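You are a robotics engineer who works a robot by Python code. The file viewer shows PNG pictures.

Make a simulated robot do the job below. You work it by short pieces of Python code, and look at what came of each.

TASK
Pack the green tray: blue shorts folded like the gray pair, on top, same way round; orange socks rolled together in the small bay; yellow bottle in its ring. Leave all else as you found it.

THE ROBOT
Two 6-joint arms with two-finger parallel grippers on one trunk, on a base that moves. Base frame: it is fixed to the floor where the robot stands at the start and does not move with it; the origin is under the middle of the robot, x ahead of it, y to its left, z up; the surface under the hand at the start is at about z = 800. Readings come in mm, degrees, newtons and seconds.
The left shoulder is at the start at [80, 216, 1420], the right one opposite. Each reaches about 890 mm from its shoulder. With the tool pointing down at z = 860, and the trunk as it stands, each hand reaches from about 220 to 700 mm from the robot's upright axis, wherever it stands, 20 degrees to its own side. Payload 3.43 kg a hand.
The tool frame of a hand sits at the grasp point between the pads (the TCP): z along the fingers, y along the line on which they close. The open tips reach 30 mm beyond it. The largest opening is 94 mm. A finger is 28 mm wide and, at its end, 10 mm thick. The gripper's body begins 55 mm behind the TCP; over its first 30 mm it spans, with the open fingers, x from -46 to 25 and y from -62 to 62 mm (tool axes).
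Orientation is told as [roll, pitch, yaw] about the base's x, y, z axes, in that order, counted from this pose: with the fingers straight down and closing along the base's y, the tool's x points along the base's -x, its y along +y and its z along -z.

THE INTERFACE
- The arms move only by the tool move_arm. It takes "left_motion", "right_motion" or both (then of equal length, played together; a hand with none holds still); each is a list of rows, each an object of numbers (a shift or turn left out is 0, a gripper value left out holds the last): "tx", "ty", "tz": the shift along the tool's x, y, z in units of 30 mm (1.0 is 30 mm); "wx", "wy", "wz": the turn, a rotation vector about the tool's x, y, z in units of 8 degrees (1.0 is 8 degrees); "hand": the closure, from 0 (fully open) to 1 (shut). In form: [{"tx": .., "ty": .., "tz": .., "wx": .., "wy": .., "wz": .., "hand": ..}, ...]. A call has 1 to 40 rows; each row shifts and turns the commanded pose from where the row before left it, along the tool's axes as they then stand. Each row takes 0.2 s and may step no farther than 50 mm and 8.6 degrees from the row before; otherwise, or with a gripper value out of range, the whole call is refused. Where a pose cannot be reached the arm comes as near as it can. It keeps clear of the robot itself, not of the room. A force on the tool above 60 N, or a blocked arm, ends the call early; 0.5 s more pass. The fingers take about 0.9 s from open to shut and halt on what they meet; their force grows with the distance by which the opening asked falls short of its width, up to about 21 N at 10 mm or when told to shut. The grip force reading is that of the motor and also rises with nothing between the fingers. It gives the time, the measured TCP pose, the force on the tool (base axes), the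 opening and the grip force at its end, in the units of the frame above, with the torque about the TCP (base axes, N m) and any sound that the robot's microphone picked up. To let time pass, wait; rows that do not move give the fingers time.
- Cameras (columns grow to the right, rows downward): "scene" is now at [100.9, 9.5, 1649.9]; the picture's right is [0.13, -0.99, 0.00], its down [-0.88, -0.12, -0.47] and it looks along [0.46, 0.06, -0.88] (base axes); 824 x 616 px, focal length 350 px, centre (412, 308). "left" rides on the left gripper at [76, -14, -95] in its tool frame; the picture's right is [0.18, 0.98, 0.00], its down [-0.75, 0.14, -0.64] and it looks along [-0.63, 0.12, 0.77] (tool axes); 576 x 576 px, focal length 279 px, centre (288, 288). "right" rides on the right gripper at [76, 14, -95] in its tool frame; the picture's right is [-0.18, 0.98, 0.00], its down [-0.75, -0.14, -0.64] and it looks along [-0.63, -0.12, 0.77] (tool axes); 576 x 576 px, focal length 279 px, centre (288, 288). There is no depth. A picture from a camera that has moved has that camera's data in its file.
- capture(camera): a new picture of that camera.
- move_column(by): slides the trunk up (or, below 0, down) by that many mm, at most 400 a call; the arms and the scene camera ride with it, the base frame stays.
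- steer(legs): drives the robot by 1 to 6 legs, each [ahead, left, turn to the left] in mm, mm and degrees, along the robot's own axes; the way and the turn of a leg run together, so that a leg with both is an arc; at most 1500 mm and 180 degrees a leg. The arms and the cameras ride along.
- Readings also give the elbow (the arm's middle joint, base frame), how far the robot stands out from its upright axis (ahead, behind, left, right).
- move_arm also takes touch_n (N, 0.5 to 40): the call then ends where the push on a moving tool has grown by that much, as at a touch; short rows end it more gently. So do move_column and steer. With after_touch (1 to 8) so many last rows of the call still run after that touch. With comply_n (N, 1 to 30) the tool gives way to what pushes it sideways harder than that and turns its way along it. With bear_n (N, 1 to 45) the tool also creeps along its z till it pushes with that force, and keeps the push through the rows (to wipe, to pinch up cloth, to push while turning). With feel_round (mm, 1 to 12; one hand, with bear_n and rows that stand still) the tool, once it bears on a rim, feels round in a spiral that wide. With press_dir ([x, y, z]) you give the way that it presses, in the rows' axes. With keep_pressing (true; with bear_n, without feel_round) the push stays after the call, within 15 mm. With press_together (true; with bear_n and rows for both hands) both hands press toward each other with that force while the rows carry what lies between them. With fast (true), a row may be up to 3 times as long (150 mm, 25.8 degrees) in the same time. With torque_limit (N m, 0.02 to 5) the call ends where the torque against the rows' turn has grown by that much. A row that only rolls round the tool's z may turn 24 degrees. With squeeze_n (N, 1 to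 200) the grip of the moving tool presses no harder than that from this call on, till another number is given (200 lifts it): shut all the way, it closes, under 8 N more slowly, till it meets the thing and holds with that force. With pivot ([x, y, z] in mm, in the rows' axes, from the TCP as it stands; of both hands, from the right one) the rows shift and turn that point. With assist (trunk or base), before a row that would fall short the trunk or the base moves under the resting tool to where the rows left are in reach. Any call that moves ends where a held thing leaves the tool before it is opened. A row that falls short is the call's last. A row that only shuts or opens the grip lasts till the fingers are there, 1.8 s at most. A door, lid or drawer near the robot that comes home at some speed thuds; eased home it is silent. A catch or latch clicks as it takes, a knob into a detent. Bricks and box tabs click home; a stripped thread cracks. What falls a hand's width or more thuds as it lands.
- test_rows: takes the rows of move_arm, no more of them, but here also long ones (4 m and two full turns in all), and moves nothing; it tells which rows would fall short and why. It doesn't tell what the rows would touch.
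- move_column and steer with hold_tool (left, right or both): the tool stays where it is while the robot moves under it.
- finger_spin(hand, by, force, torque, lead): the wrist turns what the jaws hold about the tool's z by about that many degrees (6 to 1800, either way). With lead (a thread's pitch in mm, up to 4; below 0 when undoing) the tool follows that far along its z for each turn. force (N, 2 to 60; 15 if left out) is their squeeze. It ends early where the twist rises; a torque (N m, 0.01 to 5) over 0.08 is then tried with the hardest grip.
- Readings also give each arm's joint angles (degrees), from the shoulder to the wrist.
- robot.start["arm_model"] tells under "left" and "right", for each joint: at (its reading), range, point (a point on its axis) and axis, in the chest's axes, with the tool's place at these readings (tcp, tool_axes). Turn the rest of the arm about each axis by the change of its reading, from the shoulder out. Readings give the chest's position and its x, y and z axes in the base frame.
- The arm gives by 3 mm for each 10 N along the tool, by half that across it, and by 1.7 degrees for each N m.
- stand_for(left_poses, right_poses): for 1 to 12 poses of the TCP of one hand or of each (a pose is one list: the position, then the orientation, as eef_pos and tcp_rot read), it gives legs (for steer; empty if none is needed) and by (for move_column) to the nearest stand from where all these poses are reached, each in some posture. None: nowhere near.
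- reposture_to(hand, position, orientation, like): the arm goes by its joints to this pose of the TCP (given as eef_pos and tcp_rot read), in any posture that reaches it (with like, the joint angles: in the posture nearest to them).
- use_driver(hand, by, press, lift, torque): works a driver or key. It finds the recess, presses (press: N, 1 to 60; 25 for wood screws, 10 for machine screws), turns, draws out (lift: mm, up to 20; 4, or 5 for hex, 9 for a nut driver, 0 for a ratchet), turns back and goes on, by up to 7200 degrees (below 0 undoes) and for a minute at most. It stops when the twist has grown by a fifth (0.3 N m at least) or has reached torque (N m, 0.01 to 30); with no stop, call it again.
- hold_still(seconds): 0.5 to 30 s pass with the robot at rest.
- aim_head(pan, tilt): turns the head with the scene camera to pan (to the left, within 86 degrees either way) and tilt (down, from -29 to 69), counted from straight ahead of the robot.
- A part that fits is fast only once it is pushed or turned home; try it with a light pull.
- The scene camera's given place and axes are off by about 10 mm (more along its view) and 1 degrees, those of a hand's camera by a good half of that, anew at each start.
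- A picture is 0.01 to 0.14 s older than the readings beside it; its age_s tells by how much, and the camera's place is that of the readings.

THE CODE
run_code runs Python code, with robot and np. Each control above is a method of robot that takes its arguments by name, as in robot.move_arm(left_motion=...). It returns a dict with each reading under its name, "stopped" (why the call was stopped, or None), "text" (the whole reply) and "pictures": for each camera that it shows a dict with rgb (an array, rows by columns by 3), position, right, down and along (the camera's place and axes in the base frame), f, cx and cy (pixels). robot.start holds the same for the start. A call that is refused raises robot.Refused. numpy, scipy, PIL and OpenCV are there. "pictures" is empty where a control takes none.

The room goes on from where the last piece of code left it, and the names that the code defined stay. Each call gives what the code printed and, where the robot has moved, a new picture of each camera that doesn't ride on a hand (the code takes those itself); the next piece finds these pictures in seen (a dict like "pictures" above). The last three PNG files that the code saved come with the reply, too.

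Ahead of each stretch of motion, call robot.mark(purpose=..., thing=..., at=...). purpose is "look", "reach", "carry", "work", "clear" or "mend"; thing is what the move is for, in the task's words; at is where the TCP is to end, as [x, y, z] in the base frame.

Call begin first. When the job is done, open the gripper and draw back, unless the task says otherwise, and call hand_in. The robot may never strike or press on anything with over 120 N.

Request:
begin()

```text
The code runs in /workdir/runs/start0.
t: 0.0
left_eef_pos: [497.9, 314.1, 965.3]
left_tcp_rot: [0.0, -0.1, 0.0]
left_force: [0.0, 0.0, 0.0]
left_ft_torque: [0.0, 0.0, 0.0]
left_finger_gap: 94.0
left_grasp_force: 0.1
left_joint angles: [13.3, 13.9, 0.0, 99.7, 0.0, -113.6, -13.3]
left_elbow: [200.0, 244.0, 1077.0]
right_eef_pos: [449.5, -101.4, 937.4]
right_tcp_rot: [0.0, 0.0, 0.0]
right_force: [0.0, 0.0, 0.0]
right_ft_torque: [0.0, 0.0, 0.0]
right_finger_gap: 94.0
right_grasp_force: 0.0
right_joint angles: [-17.2, 6.3, 0.0, 104.6, 0.0, -110.9, 17.2]
right_elbow: [153.0, -193.0, 1064.0]
trunk travel left (down, up): [-752.0, 88.0]
robot x, y, heading: [-1.5, -0.4, -0.1]
stands out: [540.0, 330.0, 380.0, 300.0]
chest position: [0.3, 0.1, 1420.0]
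chest axes: [[1.0, 0.0, -0.0002], [0.0, 1.0, 0.0], [0.0002, 0.0, 1.0]]
head pan, tilt: [7.6, 62.2]
at 0 s; pictures: scene
```

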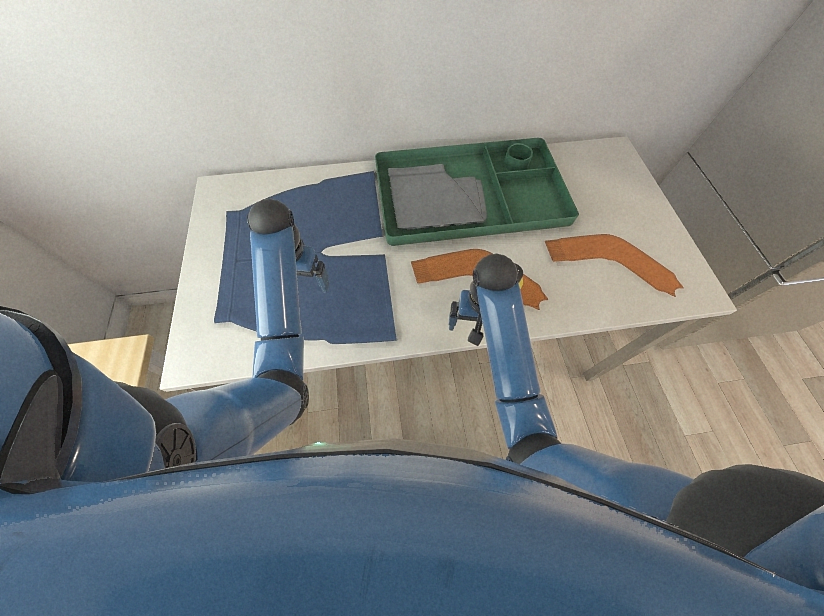

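```python
from PIL import Image
import cv2, json
print(robot.start.keys())
print(robot.start['arm_model'])
def save(p,name,scale=1,box=None):
    im=Image.fromarray(p['rgb'])
    if box: im=im.crop(box)
    if scale!=1: im=im.resize((int(im.width*scale),int(im.height*scale)),Image.LANCZOS)
    im.save(name)
S0=robot.capture(camera='scene')['pictures']['scene']
L0=robot.capture(camera='left')['pictures']['left']
R0=robot.capture(camera='right')['pictures']['right']
for p in (S0,L0,R0): print({k:v for k,v in p.items() if k!='rgb'})
save(S0,'s.png',3,(150,110,750,410))
save(L0,'l.png',1.6);save(R0,'r.png',1.6)
```

```text
dict_keys(['stopped', 'text', 't', 'left_eef_pos', 'left_tcp_rot', 'left_force', 'left_ft_torque', 'left_finger_gap', 'left_grasp_force', 'left_joint angles', 'left_elbow', 'right_eef_pos', 'right_tcp_rot', 'right_force', 'right_ft_torque', 'right_finger_gap', 'right_grasp_force', 'right_joint angles', 'right_elbow', 'trunk travel left (down, up)', 'robot x, y, heading', 'stands out', 'chest position', 'chest axes', 'head pan, tilt', 'pictures', 'arm_model'])
{'left': {'at': [13.28, 13.92, 0.0, 99.71, 0.04, -113.56, -13.26], 'range': [[-107.0, 107.0], [-66.0, 124.0], [0.0, 0.0], [2.0, 147.0], [-164.0, 164.0], [-115.0, 115.0], [-172.0, 172.0]], 'point': [[79.7, 215.6, 102.1], [79.7, 215.6, 0.2], [105.2, 221.6, -105.3], [199.6, 243.9, -342.6], [304.6, 268.7, -335.8], [497.2, 314.1, -249.2], [497.3, 314.1, -319.2]], 'axis': [[-0.0002, 0.0, 1.0], [0.2298, -0.9732, 0.0], [0.0, 0.0, 0.0], [0.2298, -0.9732, 0.0], [-0.8916, -0.2105, -0.4009], [0.2295, -0.9733, 0.0006], [-0.0015, 0.0002, 1.0]], 'slides': [False, False, False, False, False, False, False], 'tcp': [497.5, 314.1, -454.2], 'tool_axes': [[-1.0, -0.0002, -0.0015], [-0.0002, 1.0, -0.0002], [0.0015, -0.0002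, -1.0]]}, 'right': {'at': [-17.17, 6.32, 0.0, 104.56, 0.01, -110.89, 17.18], 'range': [[-107.0, 107.0], [-66.0, 124.0], [0.0, 0.0], [2.0, 147.0], [-164.0, 164.0], [-115.0, 115.0], [-172.0, 172.0]], 'point': [[79.7, -215.7, 102.1], [79.7, -215.7, 0.2], [91.2, -212.1, -107.8], [153.1, -193.0, -355.9], [256.4, -161.1, -354.3], [449.1, -101.5, -277.2], [449.1, -101.5, -347.2]], 'axis': [[0.0002, 0.0, -1.0], [0.2953, -0.9554, 0.0], [0.0, 0.0, 0.0], [0.2953, -0.9554, 0.0], [0.8926, 0.2759, 0.3567], [0.2953, -0.9554, -0.0001], [0.0, 0.0001, -1.0]], 'slides': [False, False, False, False, False, False, False], 'tcp': [449.1, -101.5, -482.2], 'tool_axes': [[-1.0, 0.0, 0.0], [0.0, 1.0, 0.0001], [0.0, 0.0001, -1.0]]}}
{'position': array([ 100.9,    9.5, 1649.9]), 'right': array([ 0.1326, -0.9912,  0.    ]), 'down': array([-0.8768, -0.1173, -0.4664]), 'along': array([ 0.4623,  0.0618, -0.8846]), 'f': 350.5, 'cx': 412.0, 'cy': 308.0, 'age_s': 0.034}
{'position': array([ 421.4,  300.1, 1060.2]), 'right': array([-1.853e-01,  9.827e-01, -3.000e-04]), 'down': array([0.7533, 0.1422, 0.6421]), 'along': array([ 0.631 ,  0.1188, -0.7667]), 'f': 279.2, 'cx': 288.0, 'cy': 288.0, 'age_s': 0.042}
{'position': array([ 374.2,  -87.7, 1031.8]), 'right': array([ 1.833e-01,  9.831e-01, -1.000e-04]), 'down': array([ 0.7544, -0.1406,  0.6411]), 'along': array([ 0.6302, -0.1176, -0.7674]), 'f': 279.2, 'cx': 288.0, 'cy': 288.0, 'age_s': 0.045}
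at 0 s; pictures: s.png, l.png, r.png
```

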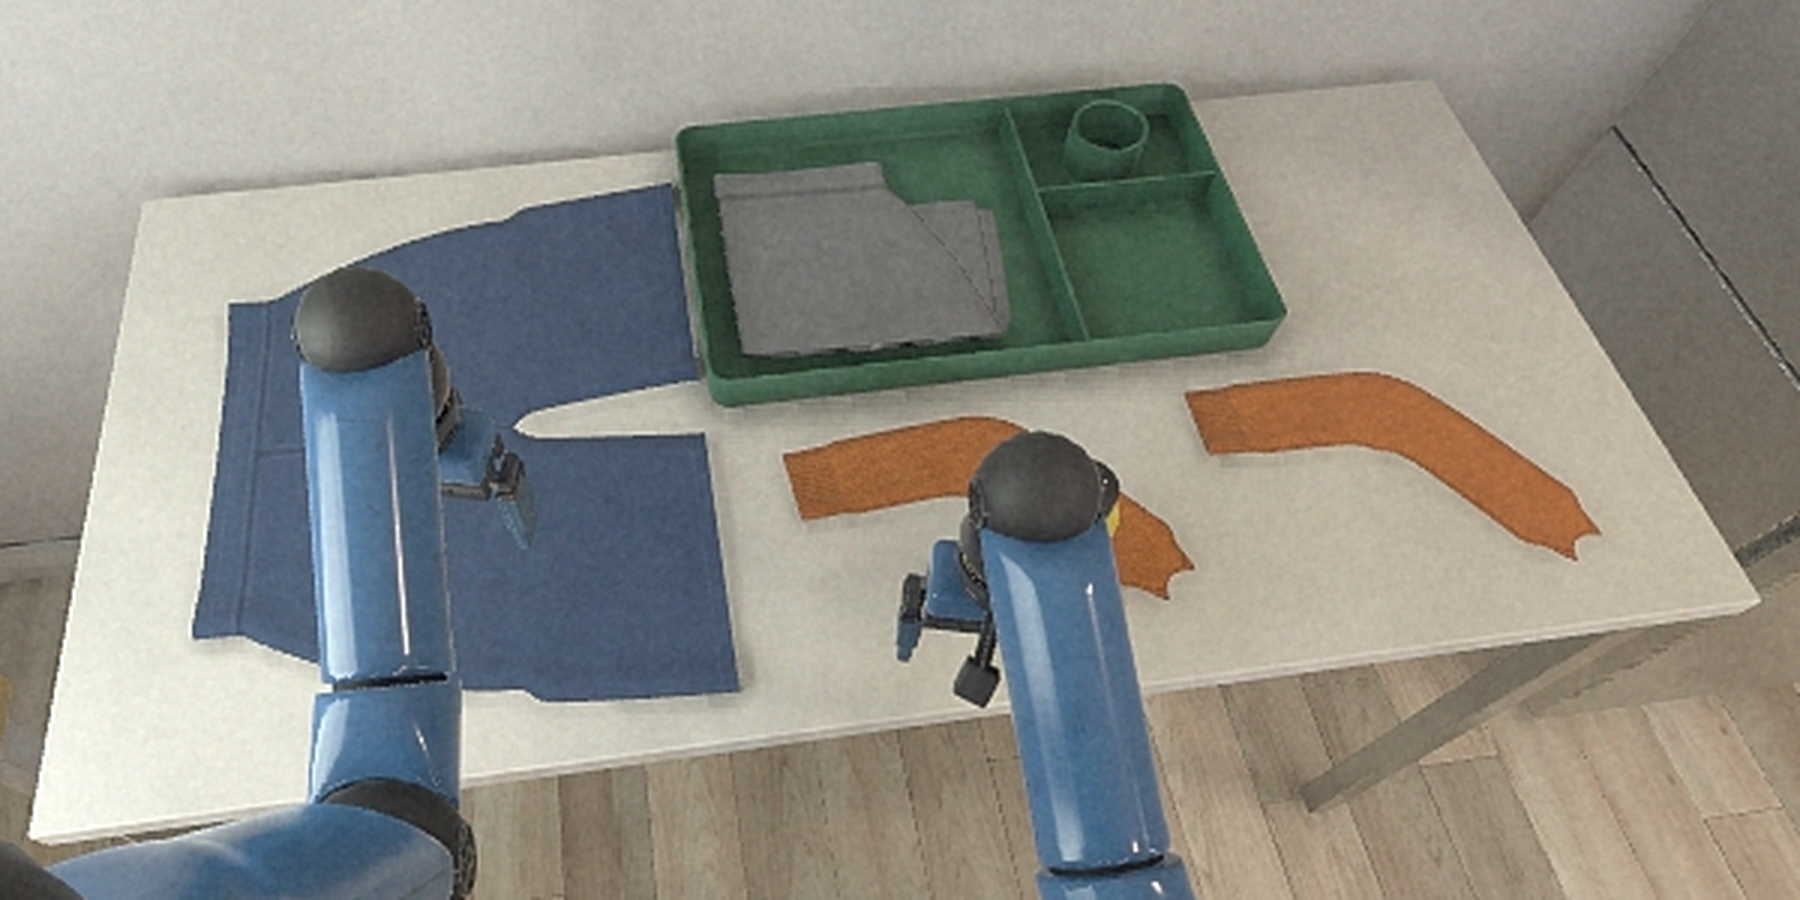

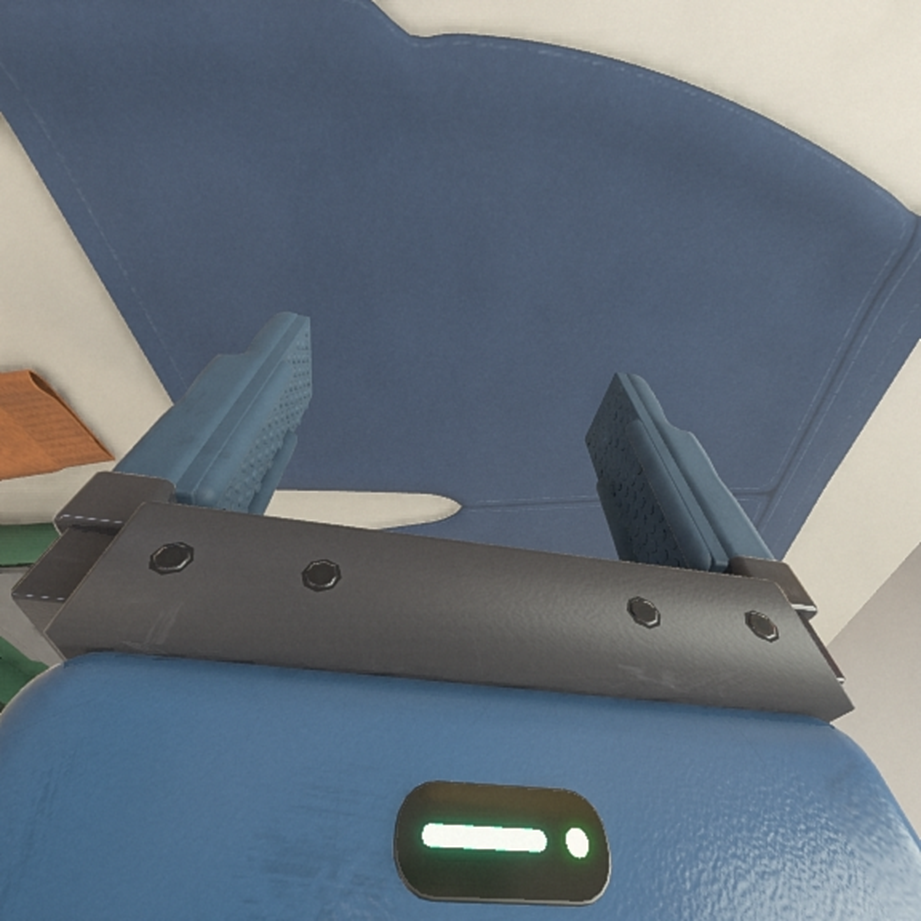

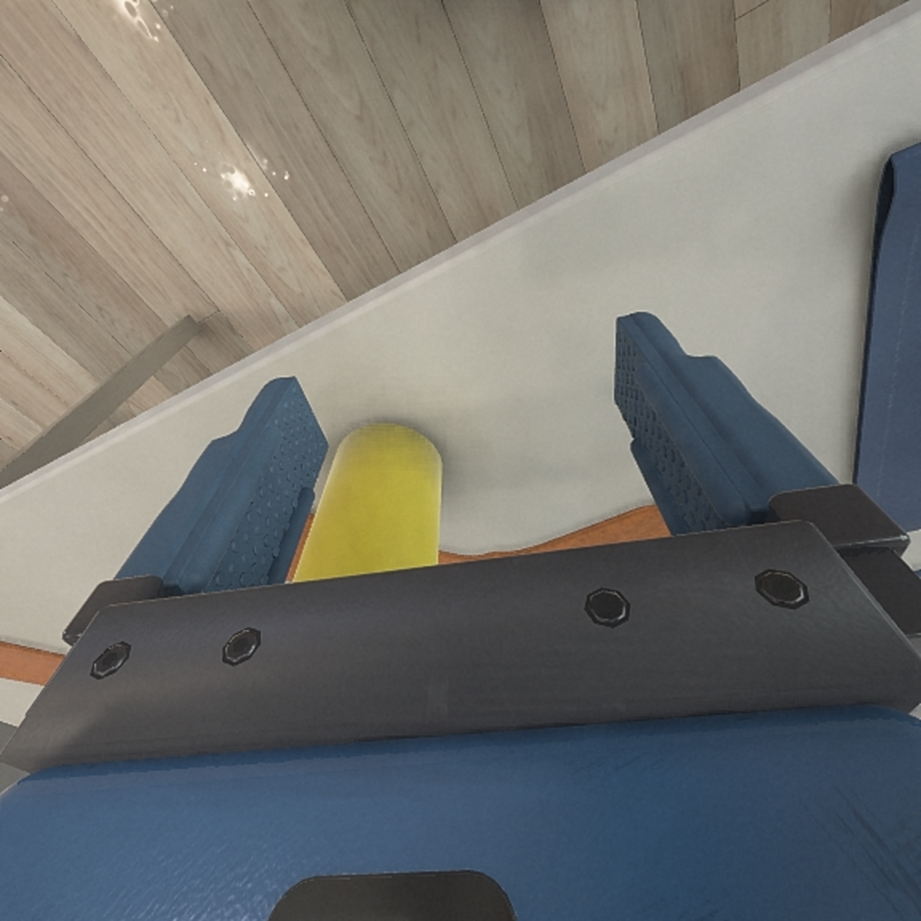

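```python
def ray(p,u,v):
    d=p['along']+p['right']*(u-p['cx'])/p['f']+p['down']*(v-p['cy'])/p['f']
    return d/np.linalg.norm(d)
def onz(p,u,v,z=800):
    d=ray(p,u,v); return p['position']+d*(z-p['position'][2])/d[2]
def proj(p,X):
    X=np.asarray(X,float)-p['position']
    w=X@p['along']
    return np.stack([p['cx']+p['f']*(X@p['right'])/w,p['cy']+p['f']*(X@p['down'])/w],-1)
def ortho(p,name,xr=(300,950),yr=(-750,650),z=800,s=1.2,grid=50,gain=1.0):
    xs=np.arange(xr[1],xr[0],-1/s); ys=np.arange(yr[1],yr[0],-1/s)
    Y,X=np.meshgrid(ys,xs)
    P=np.stack([X,Y,np.full_like(X,z)],-1)
    uv=proj(p,P).astype(np.float32)
    uv[((P-p['position'])@p['along'])<=0]=-10
    im=cv2.remap(p['rgb'],uv[...,0],uv[...,1],cv2.INTER_CUBIC)
    im=np.clip(im.astype(float)*gain,0,255).astype(np.uint8)
    im=np.ascontiguousarray(im)
    if grid:
        ov=im.copy()
        for x in range(int(np.ceil(xr[0]/grid)*grid),xr[1],grid):
            r=int(round((xr[1]-x)*s)); cv2.line(ov,(0,r),(im.shape[1],r),(255,255,0),1)
        for y in range(int(np.ceil(yr[0]/grid)*grid),yr[1],grid):
            c=int(round((yr[1]-y)*s)); cv2.line(ov,(c,0),(c,im.shape[0]),(255,255,0),1)
        im=cv2.addWeighted(ov,0.3,im,0.7,0)
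        for x in range(int(np.ceil(xr[0]/grid)*grid),xr[1],grid):
            r=int(round((xr[1]-x)*s)); cv2.putText(im,str(x),(2,r-2),0,0.4,(255,0,0),1)
        for y in range(int(np.ceil(yr[0]/grid)*grid),yr[1],grid):
            c=int(round((yr[1]-y)*s)); cv2.putText(im,str(y),(c+2,12),0,0.4,(255,0,0),1)
    if name: Image.fromarray(im).save(name)
    return im
ortho(S0,'o.png',xr=(250,950),yr=(-800,700))
ortho(S0,'o2.png',xr=(520,900),yr=(-420,200),s=2.8,z=808,grid=0,gain=1.3)
ortho(L0,'o3.png',xr=(300,700),yr=(0,600),s=2.5)
```

```text
at 0 s; pictures: o.png, o2.png, o3.png
```

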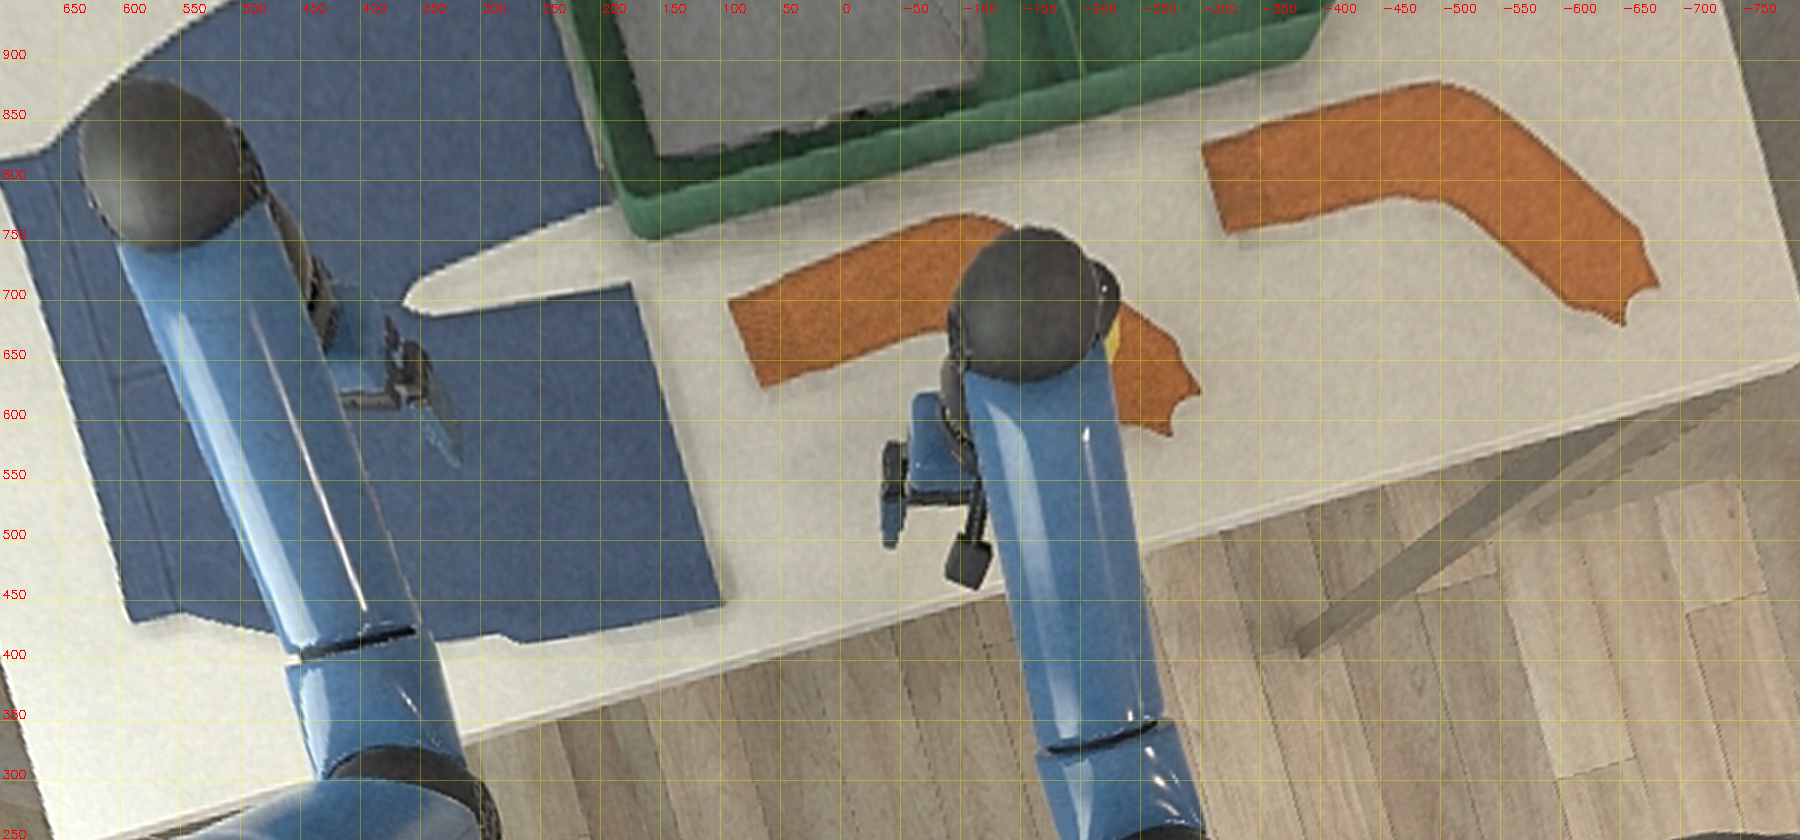

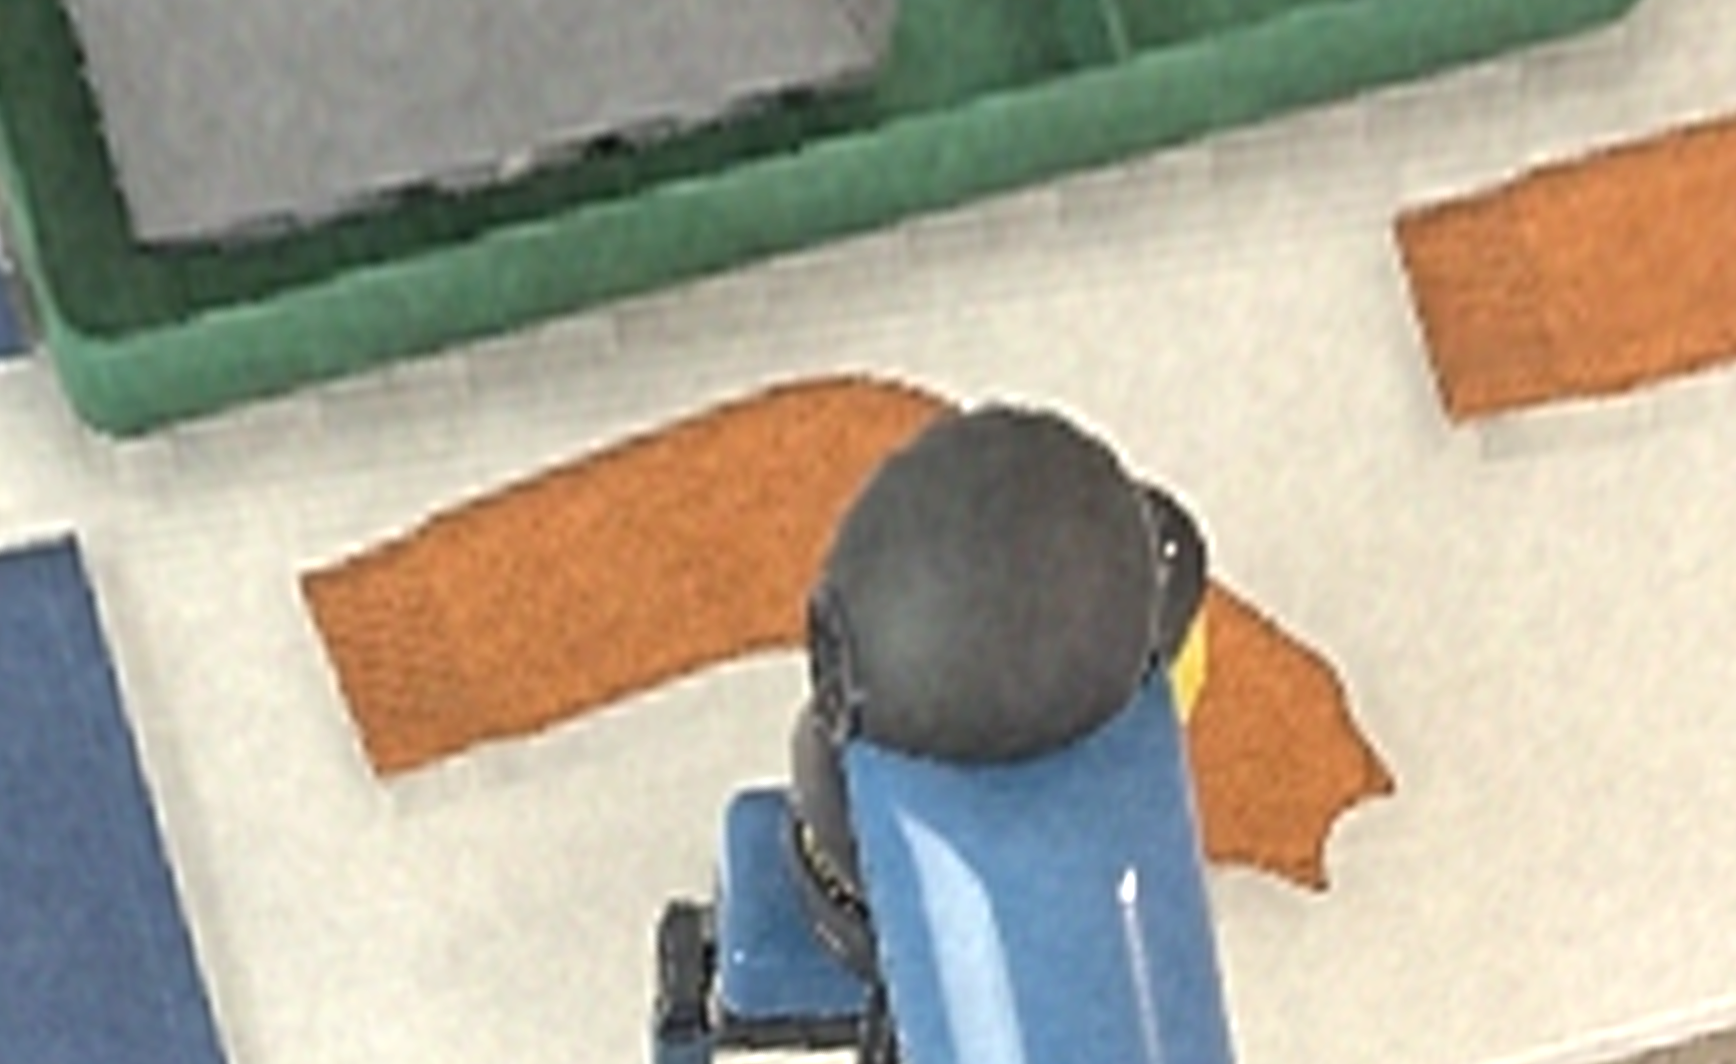

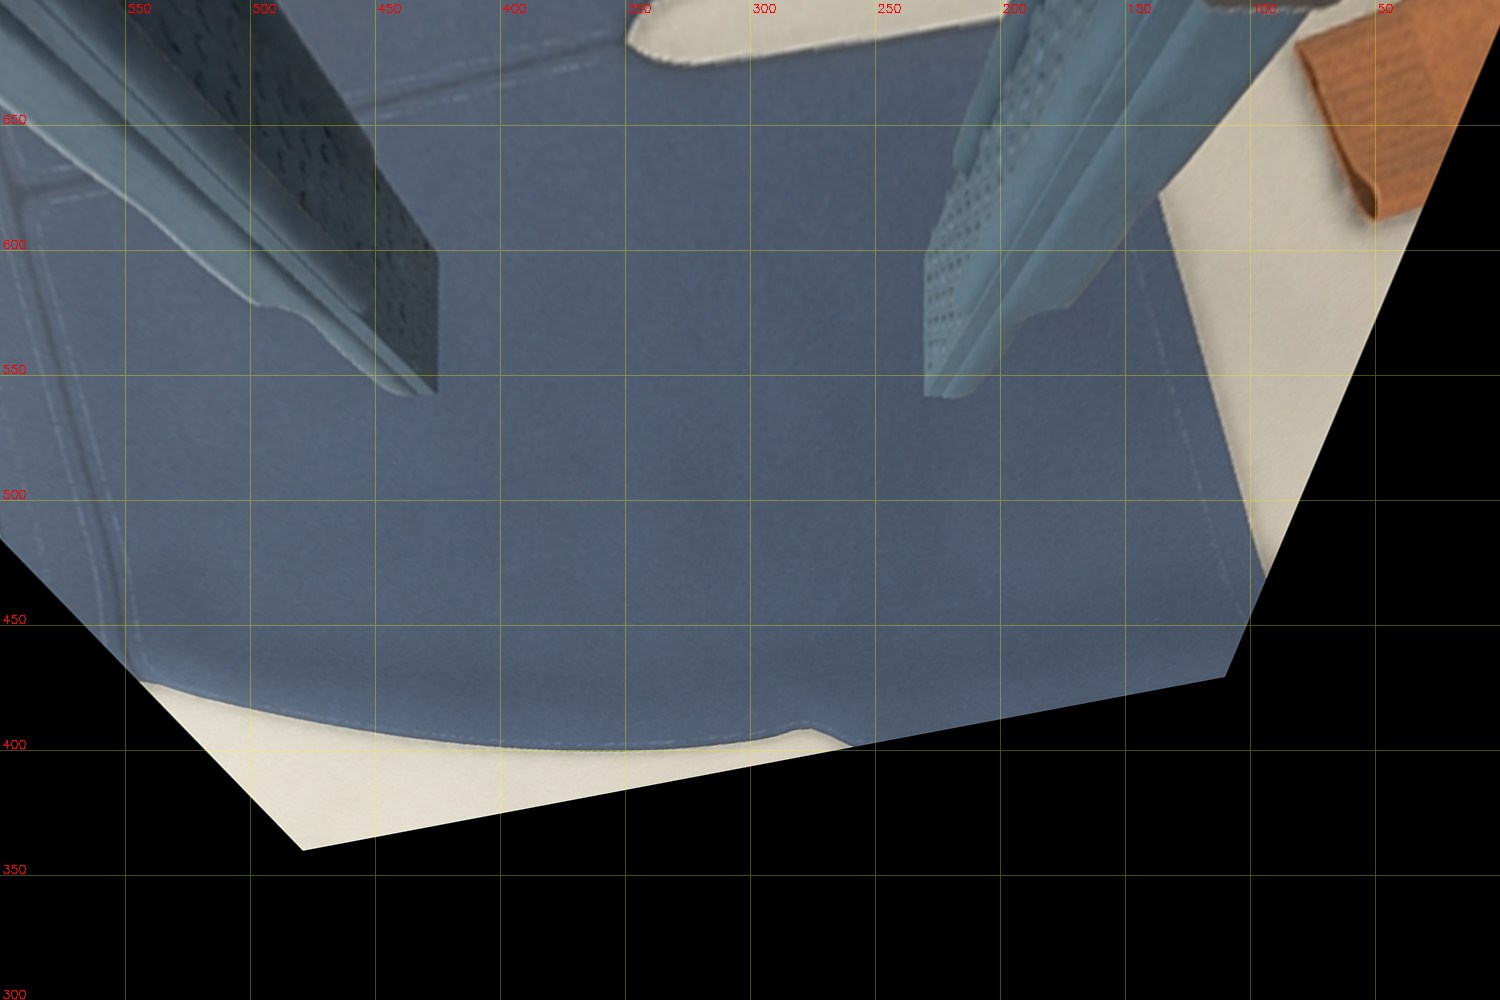

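```python
# table corners in scene px (from 3x crop)
c=lambda x,y:(150+x/3,110+y/3)
for n,q in dict(FL=(143,201),FR=(1431,81),NR=(1759,599),NL=(29,836)).items(): print(n,onz(S0,*c(*q)).round(0))
NL=onz(S0,*c(29,836));NR=onz(S0,*c(1759,599))
d=NL-NR; TH=np.arctan2(-d[0],d[1]); print(np.degrees(TH))
A=np.array([np.cos(TH),np.sin(TH),0]);B=np.array([-np.sin(TH),np.cos(TH),0]);Z=np.array([0,0,1.])
def T(a,b,z=800): return A*a+B*b+Z*z
def toT(P): P=np.asarray(P,float); return np.stack([P@A,P@B,P@Z],-1)
def ortho(p,name,xr=(380,1150),yr=(-950,650),z=800,s=1.15,grid=50,gain=1.0):
    xs=np.arange(xr[1],xr[0],-1/s); ys=np.arange(yr[1],yr[0],-1/s)
    Y,X=np.meshgrid(ys,xs)
    P=X[...,None]*A+Y[...,None]*B+z*Z
    uv=proj(p,P).astype(np.float32)
    uv[((P-p['position'])@p['along'])<=0]=-10
    im=cv2.remap(p['rgb'],uv[...,0]-0.5,uv[...,1]-0.5,cv2.INTER_CUBIC)
    im=np.clip(im.astype(float)*gain,0,255).astype(np.uint8)
    im=np.ascontiguousarray(im)
    if grid:
        ov=im.copy()
        for x in range(int(np.ceil(xr[0]/grid)*grid),xr[1],grid):
            r=int(round((xr[1]-x)*s)); cv2.line(ov,(0,r),(im.shape[1],r),(255,255,0),1)
        for y in range(int(np.ceil(yr[0]/grid)*grid),yr[1],grid):
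            c=int(round((yr[1]-y)*s)); cv2.line(ov,(c,0),(c,im.shape[0]),(255,255,0),1)
        im=cv2.addWeighted(ov,0.25,im,0.75,0)
        for x in range(int(np.ceil(xr[0]/grid)*grid),xr[1],grid):
            r=int(round((xr[1]-x)*s)); cv2.putText(im,str(x),(2,r-2),0,0.45,(255,0,0),1)
        for y in range(int(np.ceil(yr[0]/grid)*grid),yr[1],grid):
            c=int(round((yr[1]-y)*s)); cv2.putText(im,str(y),(c+2,12),0,0.45,(255,0,0),1)
    if name: Image.fromarray(im).save(name)
    return im
ortho(S0,'o.png',xr=(350,1200),yr=(-1000,620))
# average several for noise
ims=[robot.capture(camera='scene')['pictures']['scene']['rgb'].astype(float) for i in range(8)]
S0a=dict(S0);S0a['rgb']=np.mean(ims,0).astype(np.uint8)
ortho(S0a,'o2.png',xr=(720,1180),yr=(-660,30),s=2.6,z=815,grid=50,gain=1.3)
save(S0a,'s.png',12,(380,150,500,240))
```

```text
FL [949. 861. 800.]
FR [1357. -623.  800.]
NR [ 658. -811.  800.]
NL [242. 651. 800.]
15.860330560132812
at 0 s; pictures: o.png, o2.png, s.png
```

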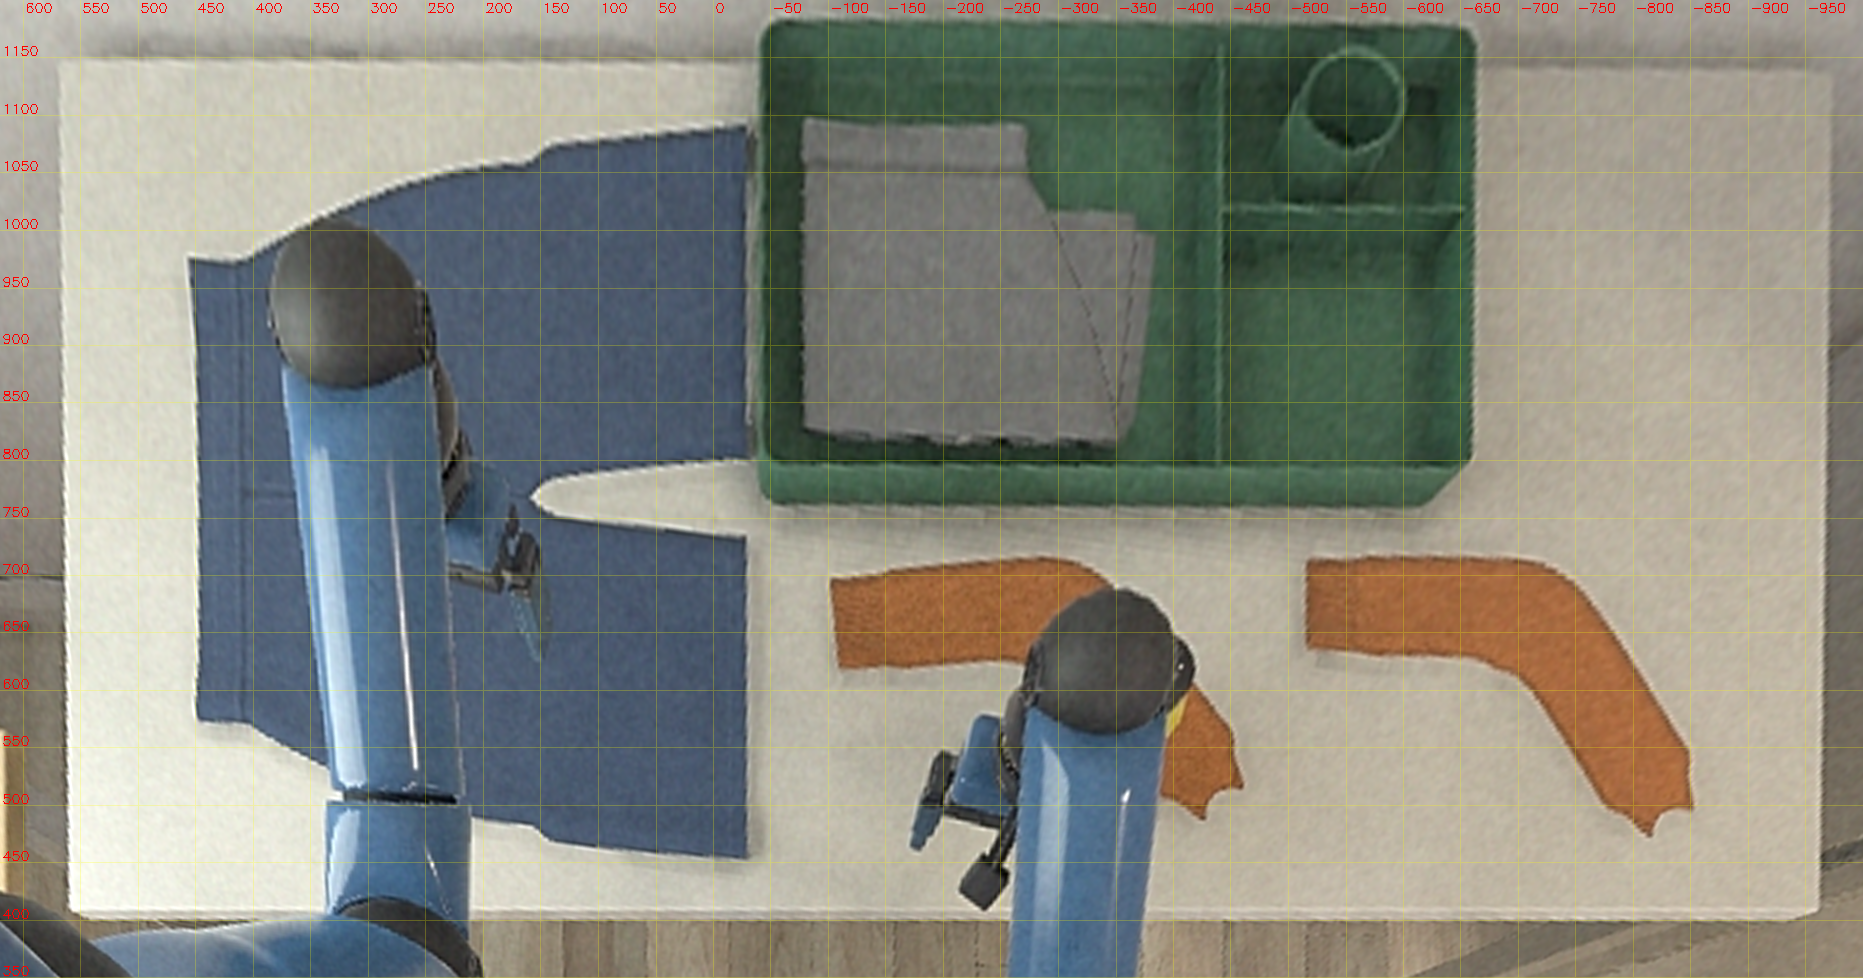

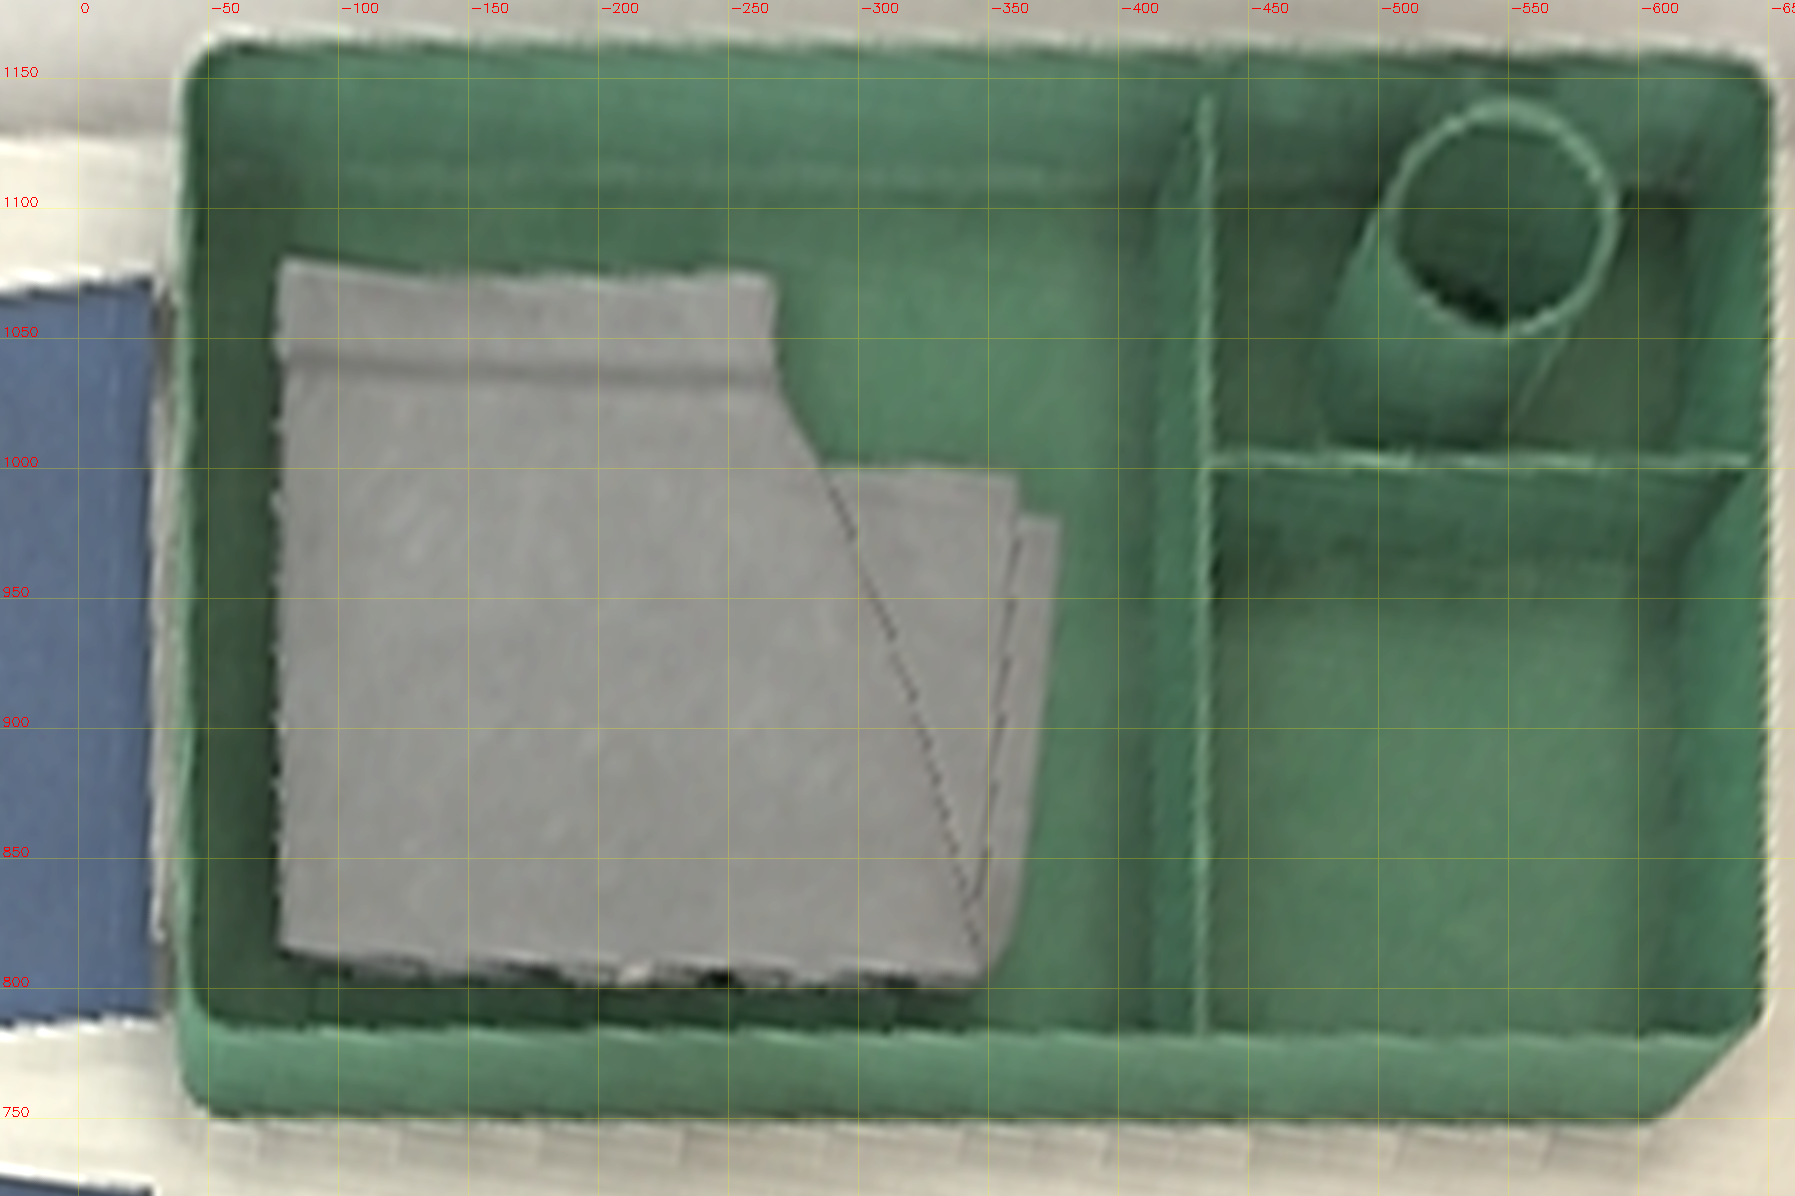

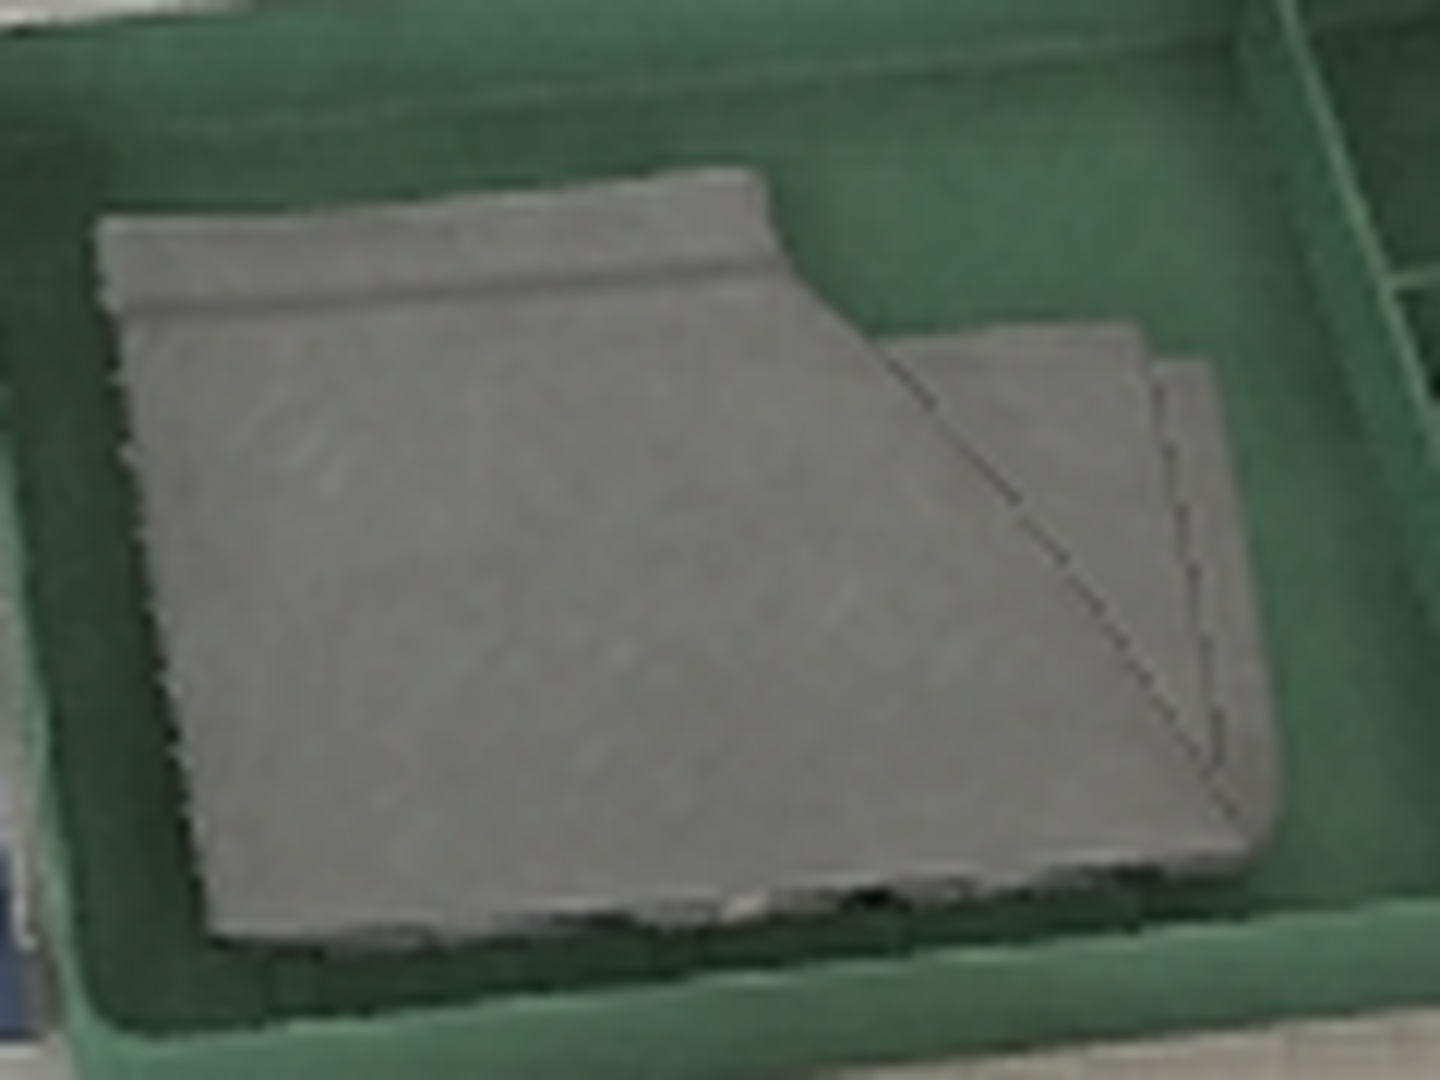

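```python
from scipy.spatial.transform import Rotation as Rot
from scipy.optimize import least_squares
AM=robot.start['arm_model']
R00=np.diag([-1.,1,-1])
def rpy2R(r): return Rot.from_euler('xyz',r,degrees=True).as_matrix()@R00
def R2rpy(R): return Rot.from_matrix(R@R00.T).as_euler('xyz',degrees=True)
def fk(h,q,full=False):
    m=AM[h]; R=np.eye(3); t=np.zeros(3); pts=[]
    for i in range(7):
        p=np.array(m['point'][i]); ax=np.array(m['axis'][i])
        pts.append(R@p+t)
        if np.linalg.norm(ax)<0.5: continue
        Ri=Rot.from_rotvec(ax/np.linalg.norm(ax)*np.radians(q[i]-m['at'][i])).as_matrix()
        t=R@(p-Ri@p)+t; R=R@Ri
    P=R@np.array(m['tcp'])+t; Rt=R@np.array(m['tool_axes']).T
    return (P,Rt,pts) if full else (P,Rt)
for h in ('left','right'):
    print(fk(h,[0]*7,True))
# bottle
print('bottle base near edge',toT(onz(R0,385/1.6,423/1.6)), 'sides',toT(onz(R0,335/1.6,458/1.6)),toT(onz(R0,442/1.6,465/1.6)))
ortho(R0,'o3.png',xr=(350,750),yr=(-500,50),s=2.5)
print(toT(robot.start['right_eef_pos']),toT(robot.start['left_eef_pos']))
r=robot.test_rows(left_motion=[dict(tx=1,ty=-0.7) for i in range(15)])
print(r['text'])
```

```text
(array([  79.85907592,  215.6085048 , -884.73684749]), array([[-1.00000112e+00, -1.43394757e-04,  1.97588657e-04],
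       [-1.43083187e-04,  1.00000003e+00,  5.90577739e-05],
       [-1.97637106e-04,  5.93293757e-05, -1.00000112e+00]]), [array([ 79.7, 215.6, 102.1]), array([7.97005450e+01, 2.15604681e+02, 2.00000109e-01]), array([  79.74836907,  215.58897957, -108.50371402]), array([ 116.81281333,  215.61362319, -362.16917554]), array([  79.79817292,  215.62090516, -463.73785349]), array([  79.82272338,  215.55462412, -679.73663822]), array([  79.83489991,  215.57353186, -749.73670604])])
(array([  80.01996583, -215.64724752, -884.71650105]), array([[-9.99999945e-01, -2.55638978e-04,  2.12987046e-04],
       [-2.55634952e-04,  9.99999972e-01,  1.89259049e-05],
       [-2.12991877e-04,  1.88714569e-05, -9.99999982e-01]]), [array([  79.7, -215.7,  102.1]), array([ 7.97009083e+01, -2.15693984e+02,  2.00000182e-01]), array([  79.79009484, -215.64406879, -108.47014086]), array([ 116.86727826, -215.6563916 , -362.19304546]), array([  79.83022604, -215.68124755, -463.77708035]), array([  79.97836594, -215.63093913, -679.71650594]), array([  79.99120912, -215.63630252, -749.71650456])])
bottle base near edge [ 460.235545   -301.85347012  800.        ] sides [ 469.54145476 -347.51796457  800.        ] [ 507.02879891 -285.95586193  800.        ]
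[ 404.6759372  -220.38510806  937.4       ] [564.78674357 166.06972719 965.3       ]
left hand would fall short: row 2, 3, 11, 12, 13, 14, 15 (row 2: joint 5 at its end (1 is at the shoulder); short by 25.0 mm and 0.0 degrees; no clear posture reaches the last pose from here; it does with the base -212.0 mm ahead and -212.0 to the left; with assist the robot looks for a place from which the rows are in reach)
at 0 s; pictures: scene, o3.png
```

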